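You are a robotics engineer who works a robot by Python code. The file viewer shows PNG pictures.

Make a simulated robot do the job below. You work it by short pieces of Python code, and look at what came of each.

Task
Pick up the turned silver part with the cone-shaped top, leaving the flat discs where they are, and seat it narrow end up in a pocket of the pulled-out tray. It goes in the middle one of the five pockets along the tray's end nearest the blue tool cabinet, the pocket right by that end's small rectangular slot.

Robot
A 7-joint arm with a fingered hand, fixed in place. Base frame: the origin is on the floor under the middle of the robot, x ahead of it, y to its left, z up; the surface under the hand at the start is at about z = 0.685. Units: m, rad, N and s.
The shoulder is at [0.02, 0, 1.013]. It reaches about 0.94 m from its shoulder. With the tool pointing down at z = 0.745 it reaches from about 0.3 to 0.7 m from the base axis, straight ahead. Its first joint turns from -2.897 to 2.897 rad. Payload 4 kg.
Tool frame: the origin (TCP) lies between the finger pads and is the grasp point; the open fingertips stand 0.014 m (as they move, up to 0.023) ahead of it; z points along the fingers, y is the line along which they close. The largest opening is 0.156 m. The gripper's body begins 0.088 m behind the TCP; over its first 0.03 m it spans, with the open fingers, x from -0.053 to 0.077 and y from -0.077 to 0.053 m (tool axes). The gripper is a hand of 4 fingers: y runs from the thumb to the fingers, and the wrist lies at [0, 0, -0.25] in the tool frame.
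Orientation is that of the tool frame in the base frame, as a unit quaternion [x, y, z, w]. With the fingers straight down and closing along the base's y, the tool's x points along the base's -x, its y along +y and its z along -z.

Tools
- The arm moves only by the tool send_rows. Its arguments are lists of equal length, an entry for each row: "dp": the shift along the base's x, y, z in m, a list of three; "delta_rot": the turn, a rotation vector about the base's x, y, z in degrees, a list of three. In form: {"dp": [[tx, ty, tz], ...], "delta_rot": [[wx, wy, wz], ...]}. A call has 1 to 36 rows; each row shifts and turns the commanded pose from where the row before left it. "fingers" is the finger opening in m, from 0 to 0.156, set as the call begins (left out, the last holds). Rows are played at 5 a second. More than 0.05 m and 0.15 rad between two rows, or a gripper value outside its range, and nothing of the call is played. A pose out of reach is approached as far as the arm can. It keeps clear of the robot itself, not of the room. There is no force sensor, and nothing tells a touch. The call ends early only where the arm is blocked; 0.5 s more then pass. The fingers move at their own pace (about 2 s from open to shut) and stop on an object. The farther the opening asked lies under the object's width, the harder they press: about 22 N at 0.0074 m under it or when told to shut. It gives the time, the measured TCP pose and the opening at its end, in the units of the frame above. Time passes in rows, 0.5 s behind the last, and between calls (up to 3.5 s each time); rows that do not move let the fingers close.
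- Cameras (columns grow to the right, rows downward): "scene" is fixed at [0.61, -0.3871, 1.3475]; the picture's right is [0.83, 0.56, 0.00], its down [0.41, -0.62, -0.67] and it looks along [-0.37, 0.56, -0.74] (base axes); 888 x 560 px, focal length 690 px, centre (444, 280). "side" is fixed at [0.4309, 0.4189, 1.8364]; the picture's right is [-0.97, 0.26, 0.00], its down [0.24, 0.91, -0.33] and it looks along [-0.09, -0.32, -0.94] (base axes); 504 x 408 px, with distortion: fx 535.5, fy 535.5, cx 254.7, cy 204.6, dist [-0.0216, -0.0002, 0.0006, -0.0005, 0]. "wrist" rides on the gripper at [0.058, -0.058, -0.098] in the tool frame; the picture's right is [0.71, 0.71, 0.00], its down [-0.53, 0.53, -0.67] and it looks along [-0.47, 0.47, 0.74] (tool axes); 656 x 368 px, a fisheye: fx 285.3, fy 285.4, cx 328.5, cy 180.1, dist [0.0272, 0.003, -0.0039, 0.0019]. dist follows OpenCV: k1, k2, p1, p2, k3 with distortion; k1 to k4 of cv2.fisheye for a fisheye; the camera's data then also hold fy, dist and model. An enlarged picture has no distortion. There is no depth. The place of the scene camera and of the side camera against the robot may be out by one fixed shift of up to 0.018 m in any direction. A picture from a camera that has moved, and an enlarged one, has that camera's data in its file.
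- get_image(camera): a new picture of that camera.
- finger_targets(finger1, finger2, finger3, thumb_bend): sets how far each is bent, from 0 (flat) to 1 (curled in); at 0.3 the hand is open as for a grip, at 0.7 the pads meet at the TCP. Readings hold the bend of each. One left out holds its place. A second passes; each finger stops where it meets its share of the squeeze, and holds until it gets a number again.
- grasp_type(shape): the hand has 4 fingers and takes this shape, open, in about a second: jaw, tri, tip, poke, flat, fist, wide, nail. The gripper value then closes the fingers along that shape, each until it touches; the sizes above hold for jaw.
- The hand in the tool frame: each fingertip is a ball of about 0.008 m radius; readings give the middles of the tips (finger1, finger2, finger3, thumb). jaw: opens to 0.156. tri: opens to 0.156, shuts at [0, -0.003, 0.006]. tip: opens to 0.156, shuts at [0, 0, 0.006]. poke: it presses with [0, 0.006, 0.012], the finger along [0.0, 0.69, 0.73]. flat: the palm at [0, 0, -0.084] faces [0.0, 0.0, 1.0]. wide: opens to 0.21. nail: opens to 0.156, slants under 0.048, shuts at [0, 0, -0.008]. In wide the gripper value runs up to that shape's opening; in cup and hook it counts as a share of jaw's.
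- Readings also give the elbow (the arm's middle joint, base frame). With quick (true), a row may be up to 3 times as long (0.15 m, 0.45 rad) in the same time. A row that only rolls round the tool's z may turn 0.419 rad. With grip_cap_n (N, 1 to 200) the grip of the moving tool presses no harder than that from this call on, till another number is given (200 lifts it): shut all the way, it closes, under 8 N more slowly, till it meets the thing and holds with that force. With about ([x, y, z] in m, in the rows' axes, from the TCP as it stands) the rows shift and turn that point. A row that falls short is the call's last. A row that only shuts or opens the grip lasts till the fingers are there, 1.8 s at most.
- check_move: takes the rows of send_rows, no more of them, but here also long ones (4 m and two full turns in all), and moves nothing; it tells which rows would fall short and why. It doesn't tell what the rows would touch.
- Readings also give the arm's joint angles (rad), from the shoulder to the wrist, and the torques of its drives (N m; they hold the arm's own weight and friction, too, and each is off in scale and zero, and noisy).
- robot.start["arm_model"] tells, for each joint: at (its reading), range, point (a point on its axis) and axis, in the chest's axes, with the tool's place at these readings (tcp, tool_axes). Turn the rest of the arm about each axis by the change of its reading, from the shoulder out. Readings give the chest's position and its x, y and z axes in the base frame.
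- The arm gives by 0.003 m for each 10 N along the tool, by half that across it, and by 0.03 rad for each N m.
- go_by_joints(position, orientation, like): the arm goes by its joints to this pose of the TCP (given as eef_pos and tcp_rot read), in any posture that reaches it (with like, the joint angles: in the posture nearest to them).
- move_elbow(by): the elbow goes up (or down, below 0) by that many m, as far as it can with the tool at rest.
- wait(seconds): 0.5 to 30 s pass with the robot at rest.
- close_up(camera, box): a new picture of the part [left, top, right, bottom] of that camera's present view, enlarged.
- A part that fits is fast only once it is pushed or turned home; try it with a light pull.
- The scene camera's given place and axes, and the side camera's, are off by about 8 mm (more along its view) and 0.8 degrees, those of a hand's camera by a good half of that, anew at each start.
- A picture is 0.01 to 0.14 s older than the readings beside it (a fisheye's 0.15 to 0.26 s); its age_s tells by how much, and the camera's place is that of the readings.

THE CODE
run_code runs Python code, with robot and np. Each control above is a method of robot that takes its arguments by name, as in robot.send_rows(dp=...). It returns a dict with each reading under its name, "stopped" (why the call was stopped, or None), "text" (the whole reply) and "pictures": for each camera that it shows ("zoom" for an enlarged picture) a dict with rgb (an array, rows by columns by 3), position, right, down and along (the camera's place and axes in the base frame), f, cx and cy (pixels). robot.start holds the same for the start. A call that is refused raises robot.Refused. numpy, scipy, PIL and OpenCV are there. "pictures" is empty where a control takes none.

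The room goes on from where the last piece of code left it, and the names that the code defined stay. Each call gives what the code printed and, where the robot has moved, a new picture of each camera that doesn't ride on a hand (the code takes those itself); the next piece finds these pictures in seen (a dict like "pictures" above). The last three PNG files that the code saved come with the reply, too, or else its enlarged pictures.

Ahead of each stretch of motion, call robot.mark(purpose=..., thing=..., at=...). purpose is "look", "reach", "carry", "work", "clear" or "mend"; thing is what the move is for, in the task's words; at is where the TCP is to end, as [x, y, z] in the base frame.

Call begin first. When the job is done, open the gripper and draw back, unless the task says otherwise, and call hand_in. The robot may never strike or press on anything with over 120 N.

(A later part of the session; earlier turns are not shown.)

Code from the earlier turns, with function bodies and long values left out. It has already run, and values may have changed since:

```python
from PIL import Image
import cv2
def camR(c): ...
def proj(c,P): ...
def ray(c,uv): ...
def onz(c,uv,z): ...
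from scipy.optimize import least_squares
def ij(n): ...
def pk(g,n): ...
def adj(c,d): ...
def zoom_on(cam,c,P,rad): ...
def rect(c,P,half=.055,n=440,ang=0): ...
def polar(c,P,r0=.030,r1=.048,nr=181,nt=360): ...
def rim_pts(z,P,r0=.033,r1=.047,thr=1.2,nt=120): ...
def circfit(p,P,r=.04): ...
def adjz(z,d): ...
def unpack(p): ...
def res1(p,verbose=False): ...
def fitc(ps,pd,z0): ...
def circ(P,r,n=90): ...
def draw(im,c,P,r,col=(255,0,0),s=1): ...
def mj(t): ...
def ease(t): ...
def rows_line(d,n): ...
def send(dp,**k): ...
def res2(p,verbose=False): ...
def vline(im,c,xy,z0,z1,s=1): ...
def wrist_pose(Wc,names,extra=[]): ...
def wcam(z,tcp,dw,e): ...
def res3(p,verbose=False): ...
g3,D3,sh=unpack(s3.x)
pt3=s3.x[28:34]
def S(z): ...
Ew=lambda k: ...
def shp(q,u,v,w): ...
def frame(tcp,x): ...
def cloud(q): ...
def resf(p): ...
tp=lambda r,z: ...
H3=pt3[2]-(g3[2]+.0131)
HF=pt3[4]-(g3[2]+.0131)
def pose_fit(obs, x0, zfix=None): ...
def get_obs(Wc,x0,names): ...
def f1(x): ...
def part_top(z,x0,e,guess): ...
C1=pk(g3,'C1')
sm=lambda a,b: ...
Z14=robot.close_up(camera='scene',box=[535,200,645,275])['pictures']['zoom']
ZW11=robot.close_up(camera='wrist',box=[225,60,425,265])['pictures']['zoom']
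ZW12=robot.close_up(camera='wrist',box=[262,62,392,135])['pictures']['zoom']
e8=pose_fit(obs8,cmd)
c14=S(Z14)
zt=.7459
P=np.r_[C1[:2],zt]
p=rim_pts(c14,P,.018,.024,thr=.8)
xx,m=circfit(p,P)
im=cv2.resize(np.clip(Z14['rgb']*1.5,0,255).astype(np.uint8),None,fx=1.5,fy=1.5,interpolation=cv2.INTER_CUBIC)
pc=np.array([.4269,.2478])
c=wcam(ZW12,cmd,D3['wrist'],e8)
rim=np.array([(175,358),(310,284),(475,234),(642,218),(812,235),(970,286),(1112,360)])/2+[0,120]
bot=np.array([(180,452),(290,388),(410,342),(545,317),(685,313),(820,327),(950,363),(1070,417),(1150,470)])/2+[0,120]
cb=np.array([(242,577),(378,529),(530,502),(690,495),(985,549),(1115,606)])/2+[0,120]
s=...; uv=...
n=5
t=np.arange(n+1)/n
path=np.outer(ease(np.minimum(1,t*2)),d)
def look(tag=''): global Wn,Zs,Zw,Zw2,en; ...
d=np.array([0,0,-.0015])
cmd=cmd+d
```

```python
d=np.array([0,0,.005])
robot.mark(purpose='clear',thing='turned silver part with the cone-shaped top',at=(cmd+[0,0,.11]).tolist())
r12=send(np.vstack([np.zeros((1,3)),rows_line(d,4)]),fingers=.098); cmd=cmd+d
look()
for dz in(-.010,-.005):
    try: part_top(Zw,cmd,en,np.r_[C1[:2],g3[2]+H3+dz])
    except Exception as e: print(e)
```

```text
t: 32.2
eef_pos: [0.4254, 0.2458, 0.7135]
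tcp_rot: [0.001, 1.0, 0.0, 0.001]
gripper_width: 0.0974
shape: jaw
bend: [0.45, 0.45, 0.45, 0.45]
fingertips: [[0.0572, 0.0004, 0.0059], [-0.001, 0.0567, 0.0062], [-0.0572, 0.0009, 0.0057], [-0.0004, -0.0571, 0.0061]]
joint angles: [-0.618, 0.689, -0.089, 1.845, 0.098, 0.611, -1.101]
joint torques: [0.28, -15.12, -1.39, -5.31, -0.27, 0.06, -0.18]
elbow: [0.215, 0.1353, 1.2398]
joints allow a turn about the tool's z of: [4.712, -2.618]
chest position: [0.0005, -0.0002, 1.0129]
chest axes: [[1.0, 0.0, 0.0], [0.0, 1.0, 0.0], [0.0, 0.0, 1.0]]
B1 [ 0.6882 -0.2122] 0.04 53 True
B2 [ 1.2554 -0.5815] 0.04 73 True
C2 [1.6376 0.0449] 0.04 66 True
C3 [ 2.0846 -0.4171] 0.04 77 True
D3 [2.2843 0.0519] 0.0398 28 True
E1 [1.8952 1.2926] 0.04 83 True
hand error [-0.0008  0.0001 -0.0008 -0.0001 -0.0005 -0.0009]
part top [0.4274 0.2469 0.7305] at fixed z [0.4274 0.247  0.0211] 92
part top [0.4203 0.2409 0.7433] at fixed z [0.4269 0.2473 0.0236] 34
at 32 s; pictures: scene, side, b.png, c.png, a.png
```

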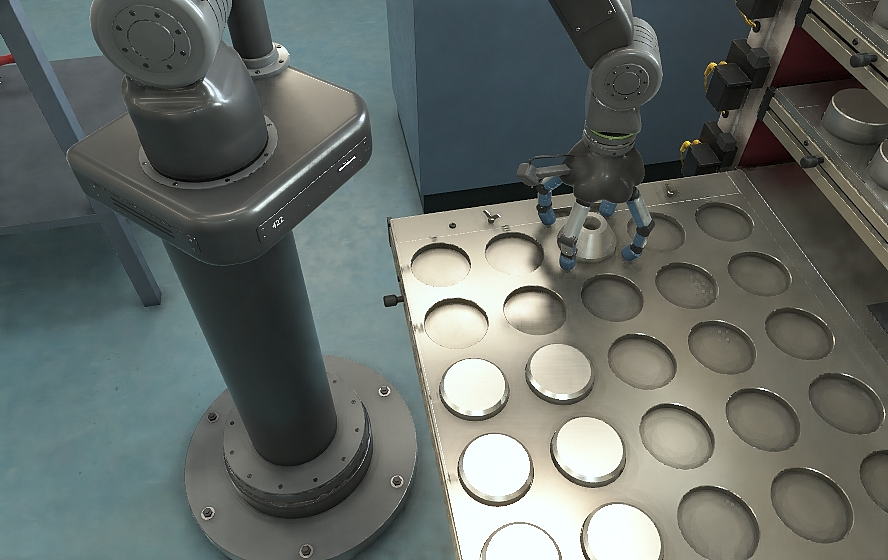

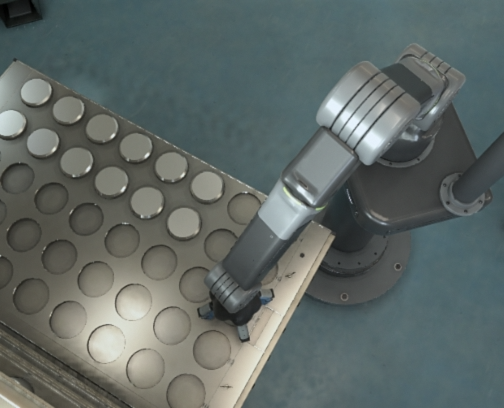

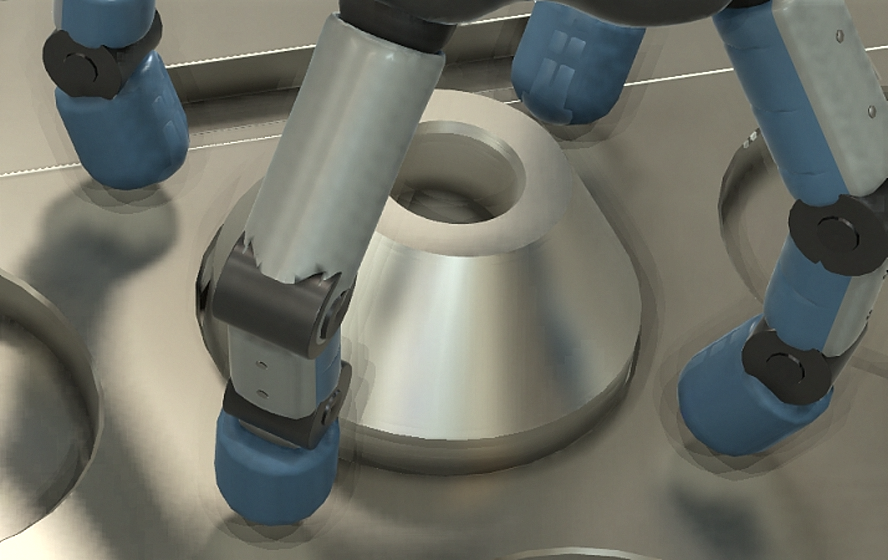

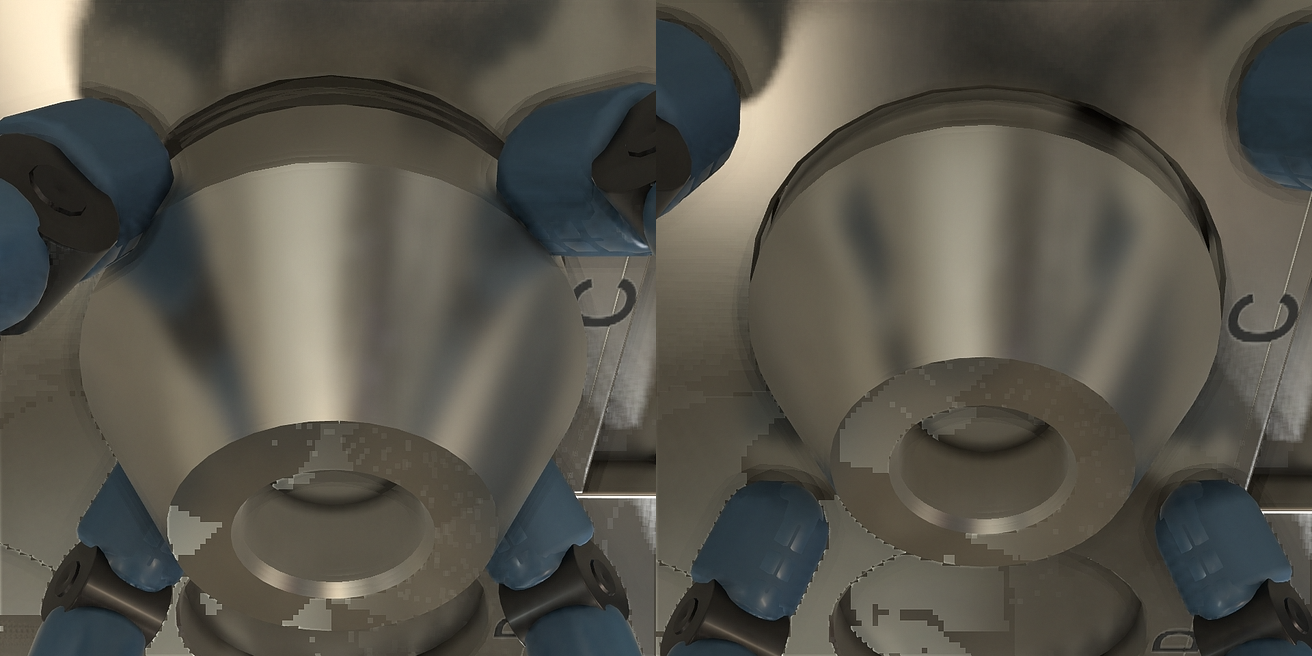

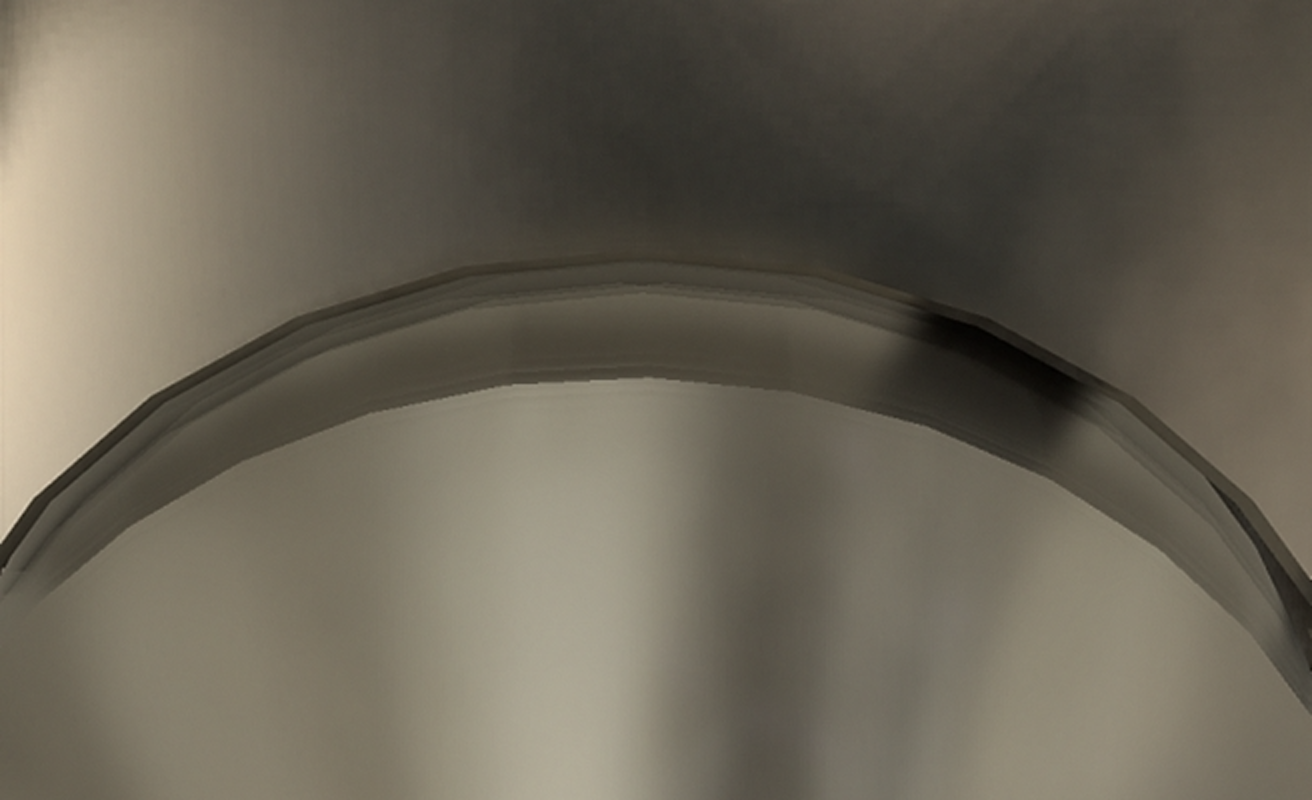

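```python
d=np.array([0,0,.14])
robot.mark(purpose='clear',thing='turned silver part with the cone-shaped top',at=(cmd+d).tolist())
r13=send(rows_line(d,9),fingers=.156,grip_cap_n=200); cmd=cmd+d
Zf=robot.close_up(camera='scene',box=[535,195,645,275])['pictures']['zoom']; c=S(Zf)
P=np.r_[C1[:2],g3[2]+H3-.010]; p=rim_pts(c,P,.018,.024,thr=.8); xx,m=circfit(p,P); print('scene top',xx,m.sum(),'pocket',C1)
im=np.clip(Zf['rgb']*1.3,0,255).astype(np.uint8); draw(im,c,P,pt3[3]); draw(im,c,P-[0,0,H3-HF],pt3[5]); draw(im,c,C1,g3[6],(0,255,0)); Image.fromarray(im).save('a.png')
Wf=robot.get_image(camera='wrist')['pictures']['wrist']; Image.fromarray(Wf['rgb']).resize((1312,736),Image.LANCZOS).save('b.png')
```

```text
t: 34.5
eef_pos: [0.4263, 0.2463, 0.8538]
tcp_rot: [0.001, 1.0, 0.0, 0.001]
gripper_width: 0.1556
shape: jaw
bend: [0.3, 0.3, 0.3, 0.3]
fingertips: [[0.0859, -0.0004, 0.0057], [-0.0002, 0.0857, 0.0056], [-0.0863, -0.0002, 0.0058], [0.0004, -0.0862, 0.0054]]
joint angles: [-0.649, 0.412, -0.127, 1.822, 0.063, 0.911, -1.077]
joint torques: [0.11, -13.44, -1.59, -7.61, -0.31, 0.11, -0.14]
elbow: [0.1557, 0.0988, 1.2944]
joints allow a turn about the tool's z of: [4.363, -2.094]
chest position: [0.0005, -0.0002, 1.0129]
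chest axes: [[1.0, 0.0, 0.0], [0.0, 1.0, 0.0], [0.0, 0.0, 1.0]]
scene top [0.4276 0.2468 0.0212] 87 pocket [0.4269 0.2472 0.6939]
at 35 s; pictures: scene, side, a.png, b.png
```

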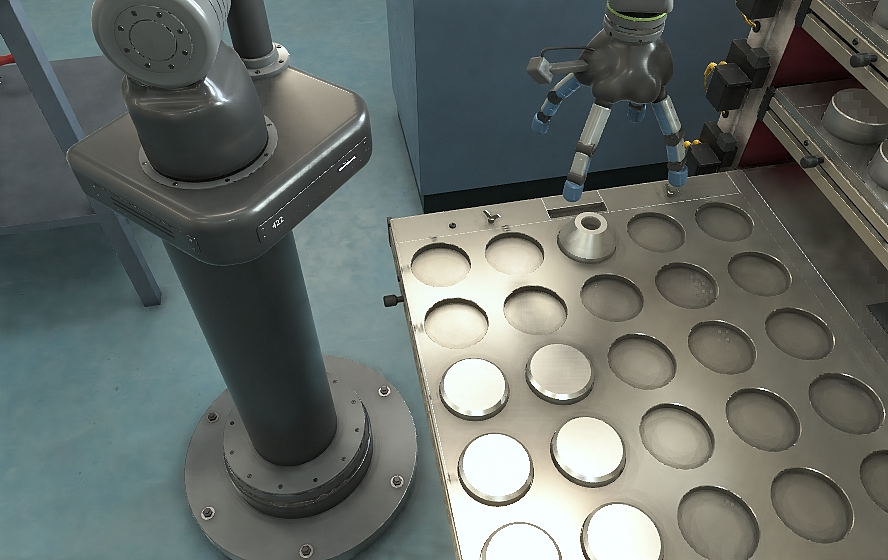

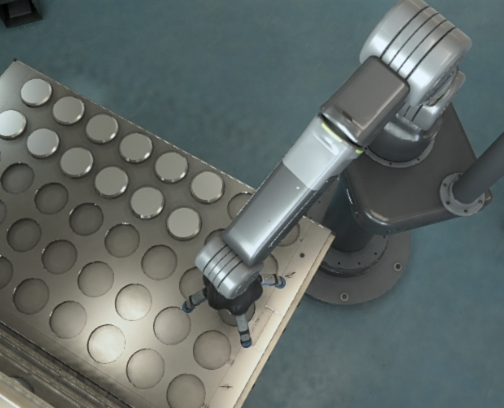

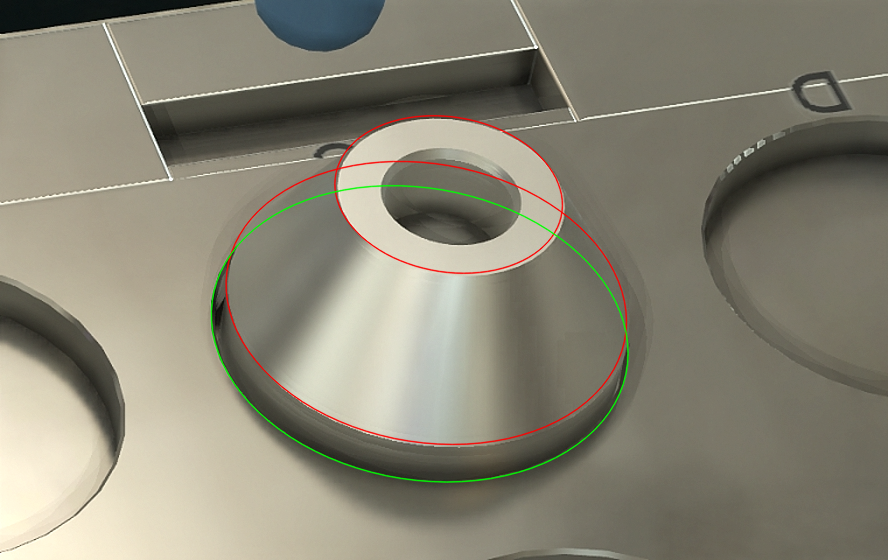

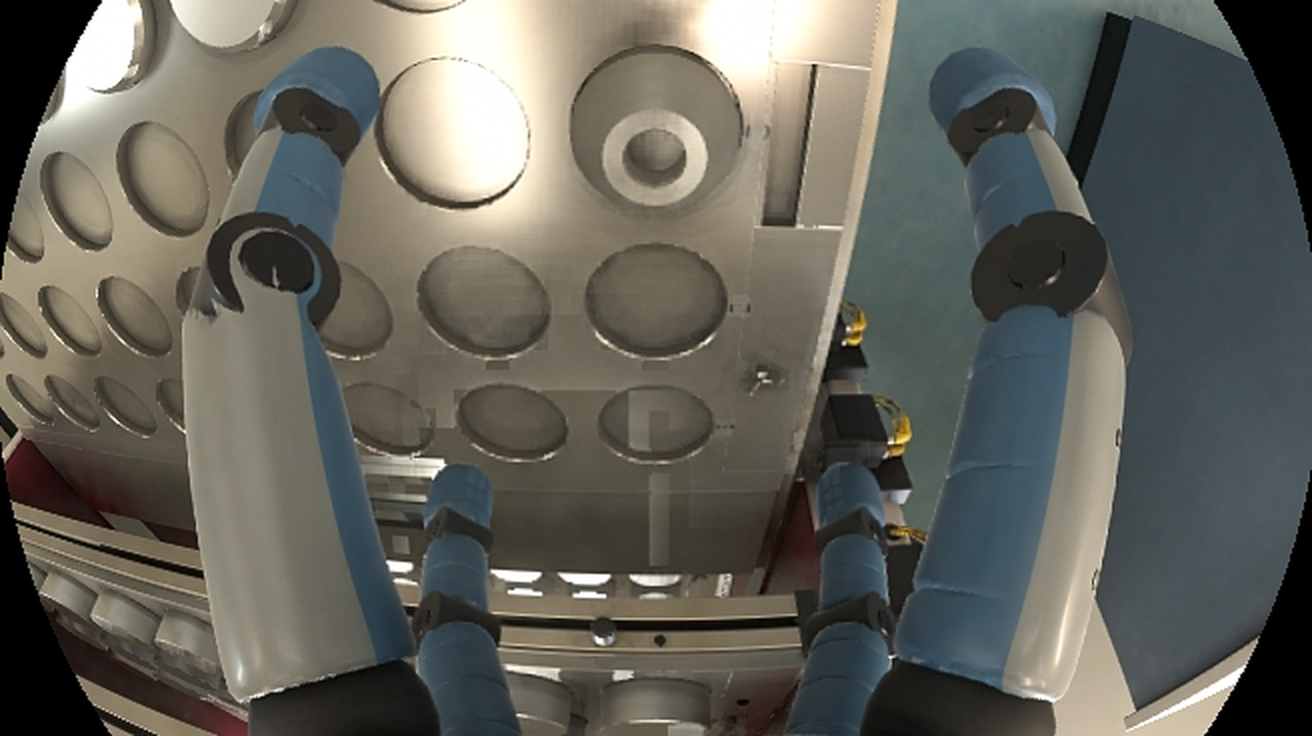

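Request:
hand_in()

```text
Handed in.
```

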